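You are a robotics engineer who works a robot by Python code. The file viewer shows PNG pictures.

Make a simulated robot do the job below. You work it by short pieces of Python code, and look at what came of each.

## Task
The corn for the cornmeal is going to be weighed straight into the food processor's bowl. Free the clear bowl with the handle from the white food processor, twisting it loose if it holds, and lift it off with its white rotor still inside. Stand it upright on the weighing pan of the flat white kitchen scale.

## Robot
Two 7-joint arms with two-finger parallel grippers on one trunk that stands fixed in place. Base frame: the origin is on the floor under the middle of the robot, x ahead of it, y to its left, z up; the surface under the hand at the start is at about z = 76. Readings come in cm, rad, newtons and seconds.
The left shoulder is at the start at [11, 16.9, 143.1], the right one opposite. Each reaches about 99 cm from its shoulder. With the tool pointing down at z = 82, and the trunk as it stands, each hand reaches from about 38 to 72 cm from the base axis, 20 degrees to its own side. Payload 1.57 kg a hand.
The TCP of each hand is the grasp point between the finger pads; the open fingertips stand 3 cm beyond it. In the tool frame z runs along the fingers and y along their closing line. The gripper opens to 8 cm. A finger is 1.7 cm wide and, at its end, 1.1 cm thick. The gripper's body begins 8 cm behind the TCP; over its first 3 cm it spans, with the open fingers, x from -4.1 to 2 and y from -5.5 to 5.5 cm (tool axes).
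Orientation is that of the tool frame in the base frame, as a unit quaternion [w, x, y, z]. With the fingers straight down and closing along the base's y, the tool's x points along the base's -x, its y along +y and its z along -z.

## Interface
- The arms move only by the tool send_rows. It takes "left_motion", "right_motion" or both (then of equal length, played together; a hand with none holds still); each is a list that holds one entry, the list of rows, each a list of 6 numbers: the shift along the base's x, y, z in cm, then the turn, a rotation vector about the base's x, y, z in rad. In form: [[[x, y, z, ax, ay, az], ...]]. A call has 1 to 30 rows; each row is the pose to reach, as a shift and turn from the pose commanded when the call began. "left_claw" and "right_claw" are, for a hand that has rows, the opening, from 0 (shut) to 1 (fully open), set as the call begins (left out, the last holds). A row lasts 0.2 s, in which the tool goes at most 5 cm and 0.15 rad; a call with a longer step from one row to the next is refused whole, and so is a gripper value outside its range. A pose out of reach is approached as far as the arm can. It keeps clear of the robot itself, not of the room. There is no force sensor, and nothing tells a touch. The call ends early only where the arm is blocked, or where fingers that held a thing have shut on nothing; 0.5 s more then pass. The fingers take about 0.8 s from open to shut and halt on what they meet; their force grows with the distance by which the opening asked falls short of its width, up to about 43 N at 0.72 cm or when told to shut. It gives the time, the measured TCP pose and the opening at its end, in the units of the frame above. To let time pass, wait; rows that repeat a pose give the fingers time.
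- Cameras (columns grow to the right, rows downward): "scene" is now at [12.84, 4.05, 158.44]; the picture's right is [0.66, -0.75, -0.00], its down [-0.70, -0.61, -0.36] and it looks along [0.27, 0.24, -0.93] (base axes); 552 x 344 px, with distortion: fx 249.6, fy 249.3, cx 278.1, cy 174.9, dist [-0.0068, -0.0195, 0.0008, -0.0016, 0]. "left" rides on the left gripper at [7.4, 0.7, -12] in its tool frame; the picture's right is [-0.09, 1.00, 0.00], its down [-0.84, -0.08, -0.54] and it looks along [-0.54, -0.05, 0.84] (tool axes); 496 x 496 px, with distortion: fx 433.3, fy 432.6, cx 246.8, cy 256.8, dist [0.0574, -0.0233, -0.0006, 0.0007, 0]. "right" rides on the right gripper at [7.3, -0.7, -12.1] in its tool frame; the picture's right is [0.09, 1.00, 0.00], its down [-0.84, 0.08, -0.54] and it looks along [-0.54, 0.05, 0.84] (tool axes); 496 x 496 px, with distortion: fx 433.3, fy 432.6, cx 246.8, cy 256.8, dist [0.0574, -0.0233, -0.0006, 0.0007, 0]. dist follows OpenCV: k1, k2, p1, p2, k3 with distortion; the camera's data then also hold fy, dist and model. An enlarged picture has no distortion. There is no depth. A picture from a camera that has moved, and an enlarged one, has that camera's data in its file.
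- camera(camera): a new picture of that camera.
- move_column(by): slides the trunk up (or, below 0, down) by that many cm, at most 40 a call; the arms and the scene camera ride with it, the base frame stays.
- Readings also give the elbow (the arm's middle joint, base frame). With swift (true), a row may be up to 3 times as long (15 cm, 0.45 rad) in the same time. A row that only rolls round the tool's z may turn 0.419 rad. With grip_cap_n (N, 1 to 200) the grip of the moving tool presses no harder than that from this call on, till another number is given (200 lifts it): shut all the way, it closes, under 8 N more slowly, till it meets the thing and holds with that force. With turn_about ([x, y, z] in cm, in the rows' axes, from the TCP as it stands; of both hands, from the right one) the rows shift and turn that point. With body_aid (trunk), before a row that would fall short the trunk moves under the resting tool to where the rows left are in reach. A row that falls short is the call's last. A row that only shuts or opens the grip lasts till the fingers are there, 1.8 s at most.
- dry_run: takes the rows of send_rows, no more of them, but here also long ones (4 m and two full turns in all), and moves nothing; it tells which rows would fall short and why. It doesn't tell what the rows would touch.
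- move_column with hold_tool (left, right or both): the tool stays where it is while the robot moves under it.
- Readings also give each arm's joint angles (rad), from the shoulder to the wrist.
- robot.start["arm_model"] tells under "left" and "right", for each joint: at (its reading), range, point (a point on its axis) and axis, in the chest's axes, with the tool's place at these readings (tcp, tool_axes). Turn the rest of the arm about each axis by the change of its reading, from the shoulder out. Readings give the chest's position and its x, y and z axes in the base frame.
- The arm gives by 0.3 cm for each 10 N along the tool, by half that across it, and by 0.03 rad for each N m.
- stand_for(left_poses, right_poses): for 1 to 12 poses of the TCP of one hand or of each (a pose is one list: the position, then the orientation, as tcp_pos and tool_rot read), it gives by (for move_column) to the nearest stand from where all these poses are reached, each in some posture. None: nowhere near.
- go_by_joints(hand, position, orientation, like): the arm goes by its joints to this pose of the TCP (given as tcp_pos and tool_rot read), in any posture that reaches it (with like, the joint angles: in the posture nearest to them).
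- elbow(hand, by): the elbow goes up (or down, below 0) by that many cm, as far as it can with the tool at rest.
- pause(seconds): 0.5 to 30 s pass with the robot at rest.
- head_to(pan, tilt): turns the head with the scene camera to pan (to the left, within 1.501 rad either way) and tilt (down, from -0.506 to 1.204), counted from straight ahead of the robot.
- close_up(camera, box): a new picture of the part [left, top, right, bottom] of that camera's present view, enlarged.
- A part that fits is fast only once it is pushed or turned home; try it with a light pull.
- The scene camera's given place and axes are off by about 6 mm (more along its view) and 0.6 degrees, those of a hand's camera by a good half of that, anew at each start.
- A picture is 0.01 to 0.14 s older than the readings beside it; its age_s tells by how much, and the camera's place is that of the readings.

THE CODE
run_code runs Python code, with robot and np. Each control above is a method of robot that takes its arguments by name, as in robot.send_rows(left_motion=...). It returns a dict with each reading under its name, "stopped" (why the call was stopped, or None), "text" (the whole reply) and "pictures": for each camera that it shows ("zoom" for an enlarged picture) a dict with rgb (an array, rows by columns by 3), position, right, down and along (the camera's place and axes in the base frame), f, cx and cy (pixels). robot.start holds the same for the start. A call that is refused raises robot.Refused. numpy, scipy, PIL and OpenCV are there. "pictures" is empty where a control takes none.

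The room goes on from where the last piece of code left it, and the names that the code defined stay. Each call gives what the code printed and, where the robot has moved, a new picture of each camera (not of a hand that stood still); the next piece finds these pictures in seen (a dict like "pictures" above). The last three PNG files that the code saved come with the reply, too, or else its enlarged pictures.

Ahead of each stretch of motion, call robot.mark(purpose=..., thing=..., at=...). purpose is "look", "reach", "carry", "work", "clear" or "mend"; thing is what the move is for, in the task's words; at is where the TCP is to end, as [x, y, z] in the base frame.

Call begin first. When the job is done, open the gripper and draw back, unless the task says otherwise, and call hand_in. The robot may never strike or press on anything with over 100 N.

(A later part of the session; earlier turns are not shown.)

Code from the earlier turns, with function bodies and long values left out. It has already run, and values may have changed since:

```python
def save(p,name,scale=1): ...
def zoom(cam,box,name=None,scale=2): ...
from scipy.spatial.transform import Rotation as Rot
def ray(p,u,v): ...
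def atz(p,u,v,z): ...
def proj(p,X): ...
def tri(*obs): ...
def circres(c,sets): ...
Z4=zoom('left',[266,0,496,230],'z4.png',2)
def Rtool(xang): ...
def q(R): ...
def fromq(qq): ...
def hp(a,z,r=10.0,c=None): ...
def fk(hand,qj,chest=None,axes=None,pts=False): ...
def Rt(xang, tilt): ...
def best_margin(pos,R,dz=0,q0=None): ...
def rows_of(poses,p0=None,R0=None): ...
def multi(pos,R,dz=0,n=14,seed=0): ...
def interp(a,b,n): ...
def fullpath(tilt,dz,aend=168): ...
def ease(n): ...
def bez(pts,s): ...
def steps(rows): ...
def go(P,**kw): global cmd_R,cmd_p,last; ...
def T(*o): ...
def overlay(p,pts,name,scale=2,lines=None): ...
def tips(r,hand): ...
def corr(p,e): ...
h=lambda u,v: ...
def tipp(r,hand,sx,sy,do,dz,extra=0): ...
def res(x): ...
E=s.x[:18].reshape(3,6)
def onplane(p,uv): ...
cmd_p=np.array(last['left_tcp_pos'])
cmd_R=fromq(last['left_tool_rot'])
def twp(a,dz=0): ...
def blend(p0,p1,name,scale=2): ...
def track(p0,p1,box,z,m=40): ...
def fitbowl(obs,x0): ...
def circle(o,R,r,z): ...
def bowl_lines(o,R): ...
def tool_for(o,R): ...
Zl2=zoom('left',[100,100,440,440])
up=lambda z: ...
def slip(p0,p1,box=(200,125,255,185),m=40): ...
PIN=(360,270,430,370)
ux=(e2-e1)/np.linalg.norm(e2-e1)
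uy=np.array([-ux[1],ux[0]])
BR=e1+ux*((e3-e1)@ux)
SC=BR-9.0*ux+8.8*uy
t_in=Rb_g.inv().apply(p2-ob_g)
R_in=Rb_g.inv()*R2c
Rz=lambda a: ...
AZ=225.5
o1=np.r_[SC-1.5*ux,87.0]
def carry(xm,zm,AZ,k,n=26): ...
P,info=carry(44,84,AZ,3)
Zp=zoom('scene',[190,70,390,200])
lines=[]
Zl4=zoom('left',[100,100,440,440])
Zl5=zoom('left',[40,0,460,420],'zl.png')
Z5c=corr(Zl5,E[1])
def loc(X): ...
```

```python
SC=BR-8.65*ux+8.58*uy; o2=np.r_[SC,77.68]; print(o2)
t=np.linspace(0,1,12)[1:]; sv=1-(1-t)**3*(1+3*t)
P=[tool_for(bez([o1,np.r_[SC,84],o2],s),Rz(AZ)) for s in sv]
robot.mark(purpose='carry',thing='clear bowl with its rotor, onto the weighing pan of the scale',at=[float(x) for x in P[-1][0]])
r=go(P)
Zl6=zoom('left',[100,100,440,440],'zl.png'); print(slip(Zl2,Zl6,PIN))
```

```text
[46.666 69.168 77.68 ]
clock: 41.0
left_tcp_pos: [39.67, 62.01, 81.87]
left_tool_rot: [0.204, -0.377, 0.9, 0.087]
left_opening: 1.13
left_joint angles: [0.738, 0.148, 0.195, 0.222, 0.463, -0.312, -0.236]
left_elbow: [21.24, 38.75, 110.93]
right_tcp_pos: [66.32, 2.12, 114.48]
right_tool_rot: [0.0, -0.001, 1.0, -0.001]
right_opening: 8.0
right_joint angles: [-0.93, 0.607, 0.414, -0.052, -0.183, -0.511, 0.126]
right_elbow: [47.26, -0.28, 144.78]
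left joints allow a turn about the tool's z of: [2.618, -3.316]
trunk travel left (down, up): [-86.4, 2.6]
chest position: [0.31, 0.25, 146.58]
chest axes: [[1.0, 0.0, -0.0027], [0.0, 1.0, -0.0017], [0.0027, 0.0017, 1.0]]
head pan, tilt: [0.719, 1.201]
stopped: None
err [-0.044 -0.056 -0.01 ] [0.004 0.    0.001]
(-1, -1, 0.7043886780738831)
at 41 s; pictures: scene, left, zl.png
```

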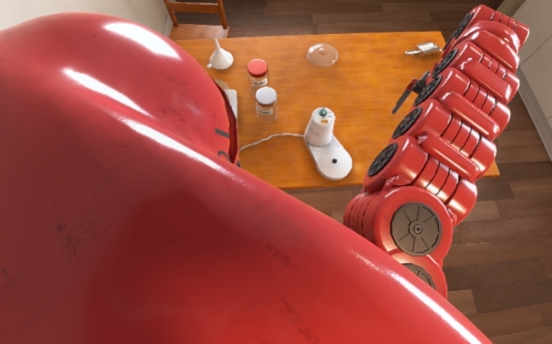

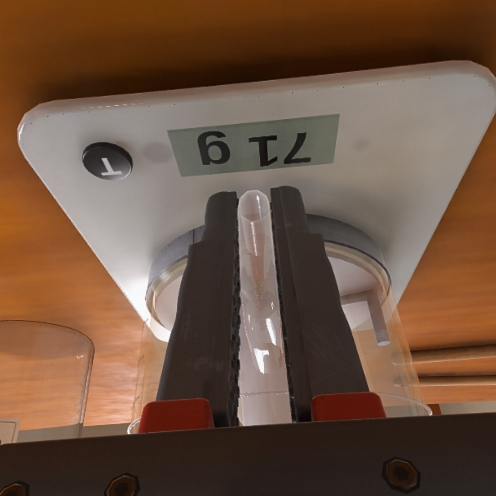

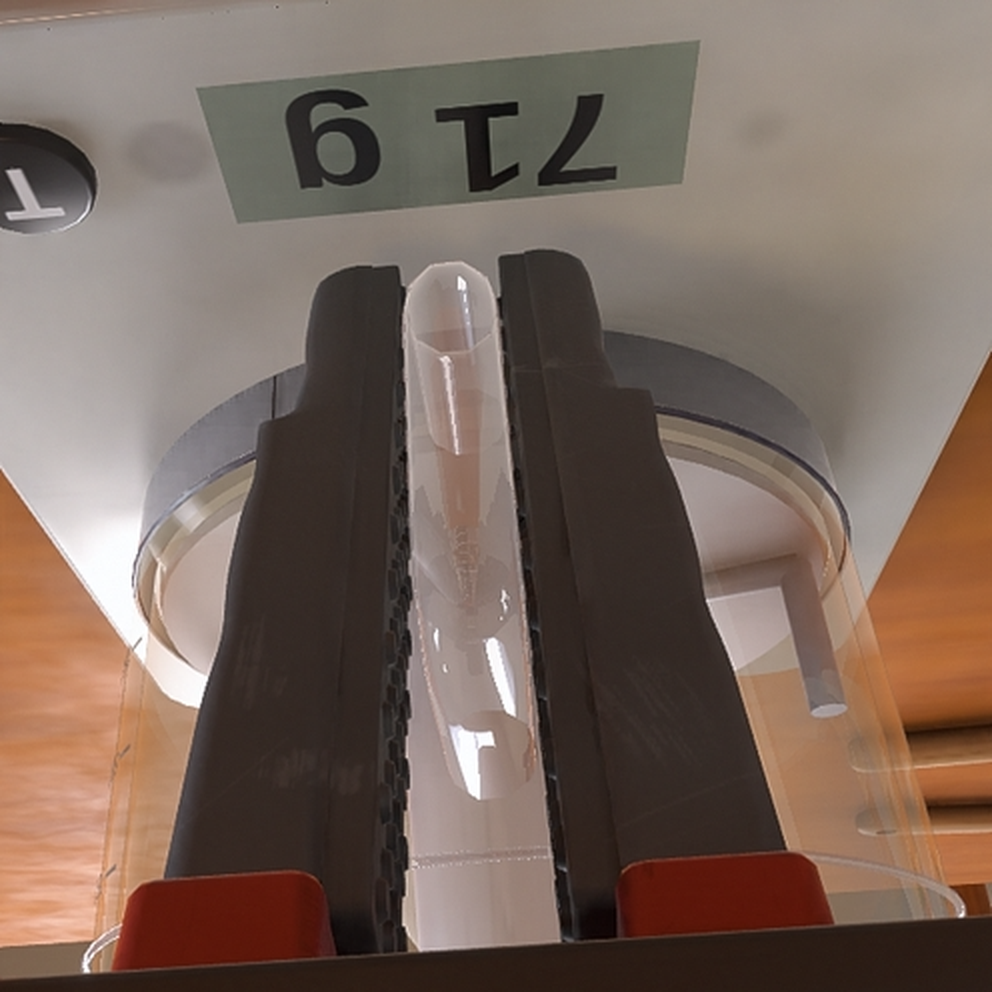

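```python
p3=cmd_p+[0,0,-0.12]; R3=cmd_R*Rot.from_rotvec([0,0.004,0])
back=[(p3,R3)]*2+[(p3-13*s*R3.apply([0,0,1]),R3) for s in ease(9)]
dr=robot.dry_run(left_motion=[rows_of(back,cmd_p,cmd_R)])['text']; print(dr)
assert 'every row' in dr
r=go([(p3,R3)])
robot.mark(purpose='clear',thing='clear bowl on the scale',at=[float(x) for x in back[-1][0]])
r=go(back,left_claw=1.0)
Zl7=zoom('left',[80,0,430,350],'zl.png'); Zq=zoom('scene',[200,50,380,190],'zq.png'); Zt=zoom('scene',[295,100,350,135],'zt.png')
```

```text
every row is in reach
clock: 41.6
left_tcp_pos: [39.66, 62.01, 81.85]
left_tool_rot: [0.207, -0.376, 0.899, 0.087]
left_opening: 1.13
left_joint angles: [0.74, 0.148, 0.195, 0.22, 0.464, -0.311, -0.239]
left_elbow: [21.35, 38.84, 110.58]
right_tcp_pos: [66.29, 2.08, 114.49]
right_tool_rot: [0.0, -0.001, 1.0, -0.001]
right_opening: 8.0
right_joint angles: [-0.93, 0.607, 0.412, -0.052, -0.182, -0.511, 0.126]
right_elbow: [47.26, -0.28, 144.78]
left joints allow a turn about the tool's z of: [2.618, -3.316]
trunk travel left (down, up): [-86.4, 2.6]
chest position: [0.34, 0.17, 146.64]
chest axes: [[1.0, 0.0, -0.0023], [0.0, 1.0, -0.0011], [0.0023, 0.0011, 1.0]]
head pan, tilt: [0.719, 1.201]
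stopped: None
err [-0.054 -0.056  0.09 ] [ 0.01  -0.008 -0.001]
clock: 45.4
left_tcp_pos: [35.77, 58.13, 93.46]
left_tool_rot: [0.202, -0.376, 0.9, 0.085]
left_opening: 7.98
left_joint angles: [0.93, 0.059, 0.248, 0.457, 0.536, -0.51, -0.005]
left_elbow: [14.59, 36.48, 112.9]
right_tcp_pos: [66.3, 2.12, 114.49]
right_tool_rot: [0.0, -0.001, 1.0, -0.001]
right_opening: 8.0
right_joint angles: [-0.929, 0.606, 0.41, -0.052, -0.182, -0.511, 0.127]
right_elbow: [46.99, -0.37, 144.64]
left joints allow a turn about the tool's z of: [3.142, -3.84]
trunk travel left (down, up): [-86.4, 2.6]
chest position: [0.34, 0.21, 146.63]
chest axes: [[1.0, 0.0, -0.0023], [0.0, 1.0, -0.0014], [0.0023, 0.0014, 1.0]]
head pan, tilt: [0.719, 1.201]
stopped: None
err [-0.058  0.013 -0.06 ] [ 0.002 -0.    -0.002]
at 45 s; pictures: scene, left, zl.png, zq.png, zt.png
```

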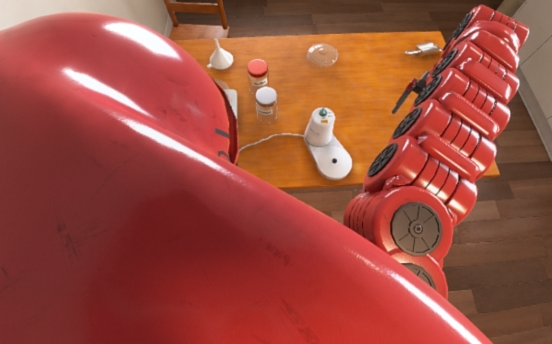

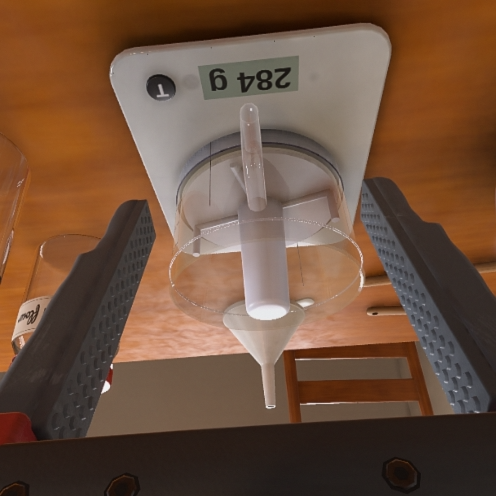

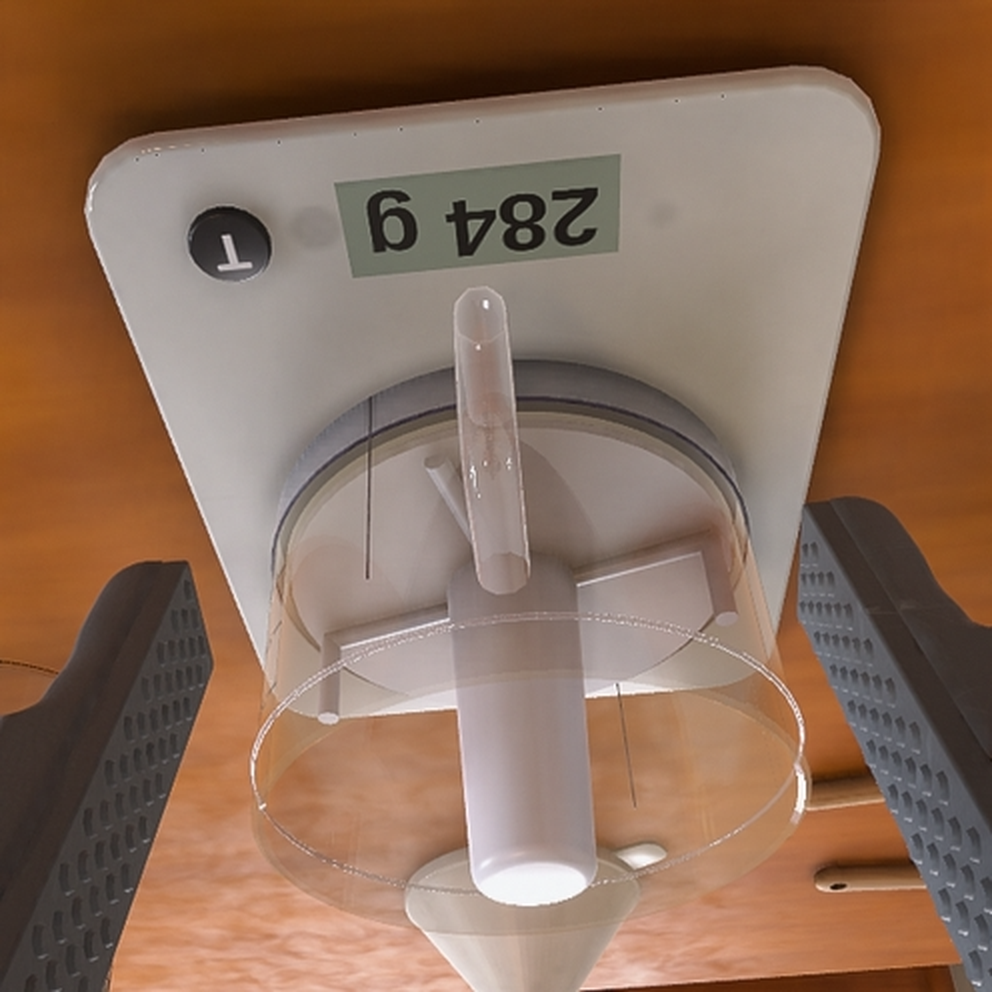

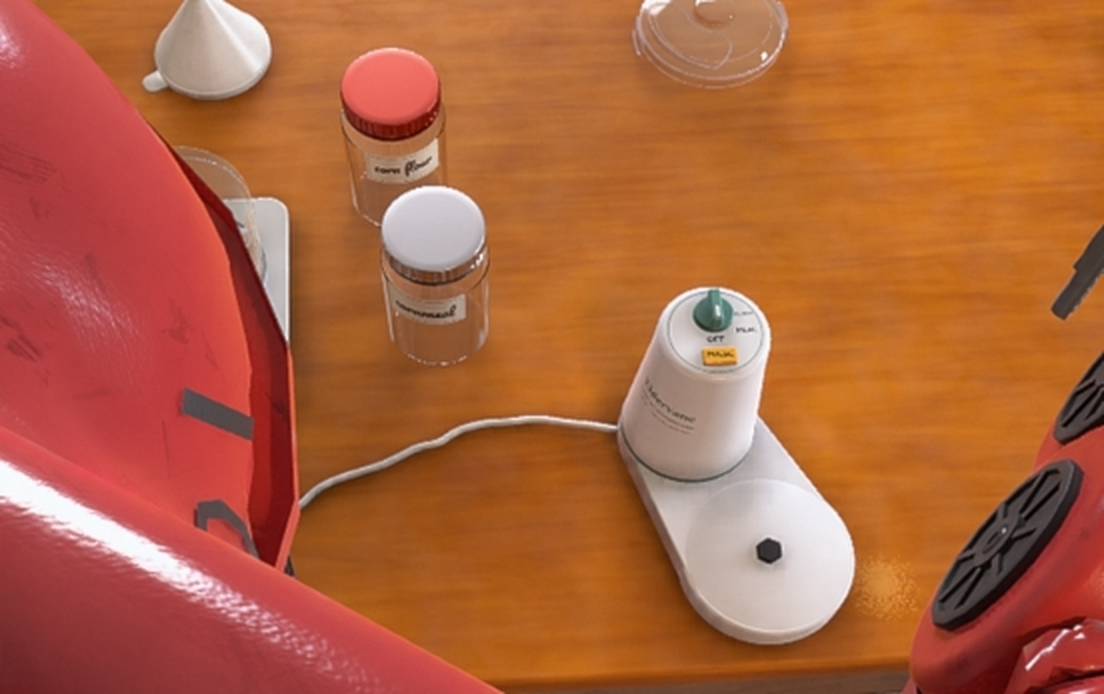

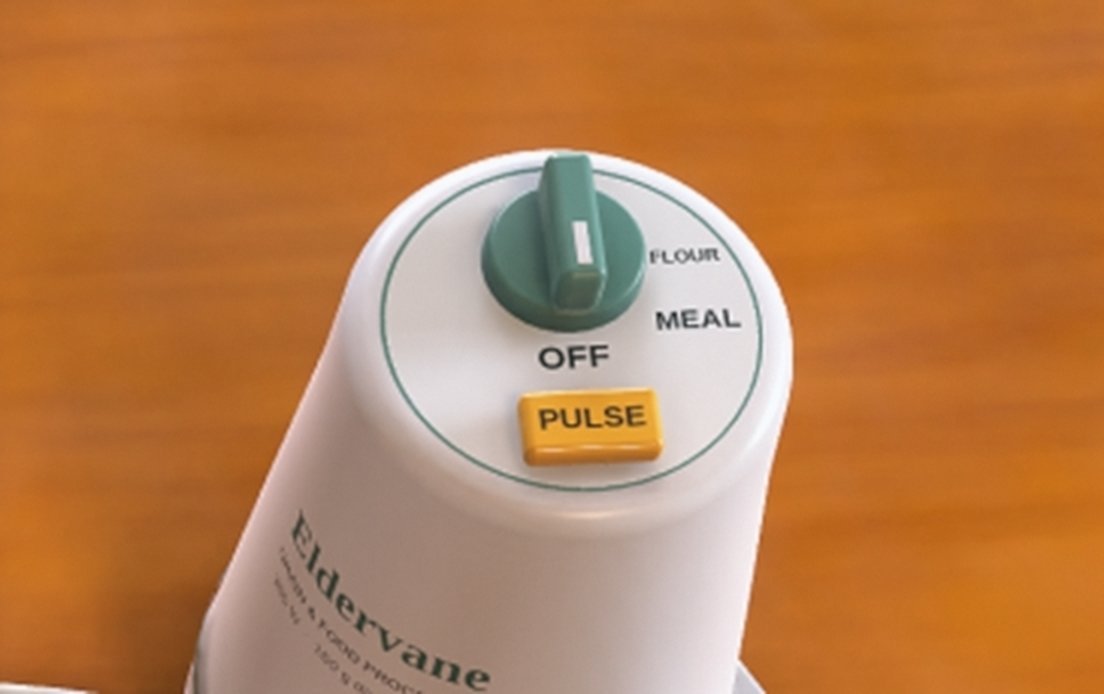

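Request:
hand_in()

```text
Handed in.
```

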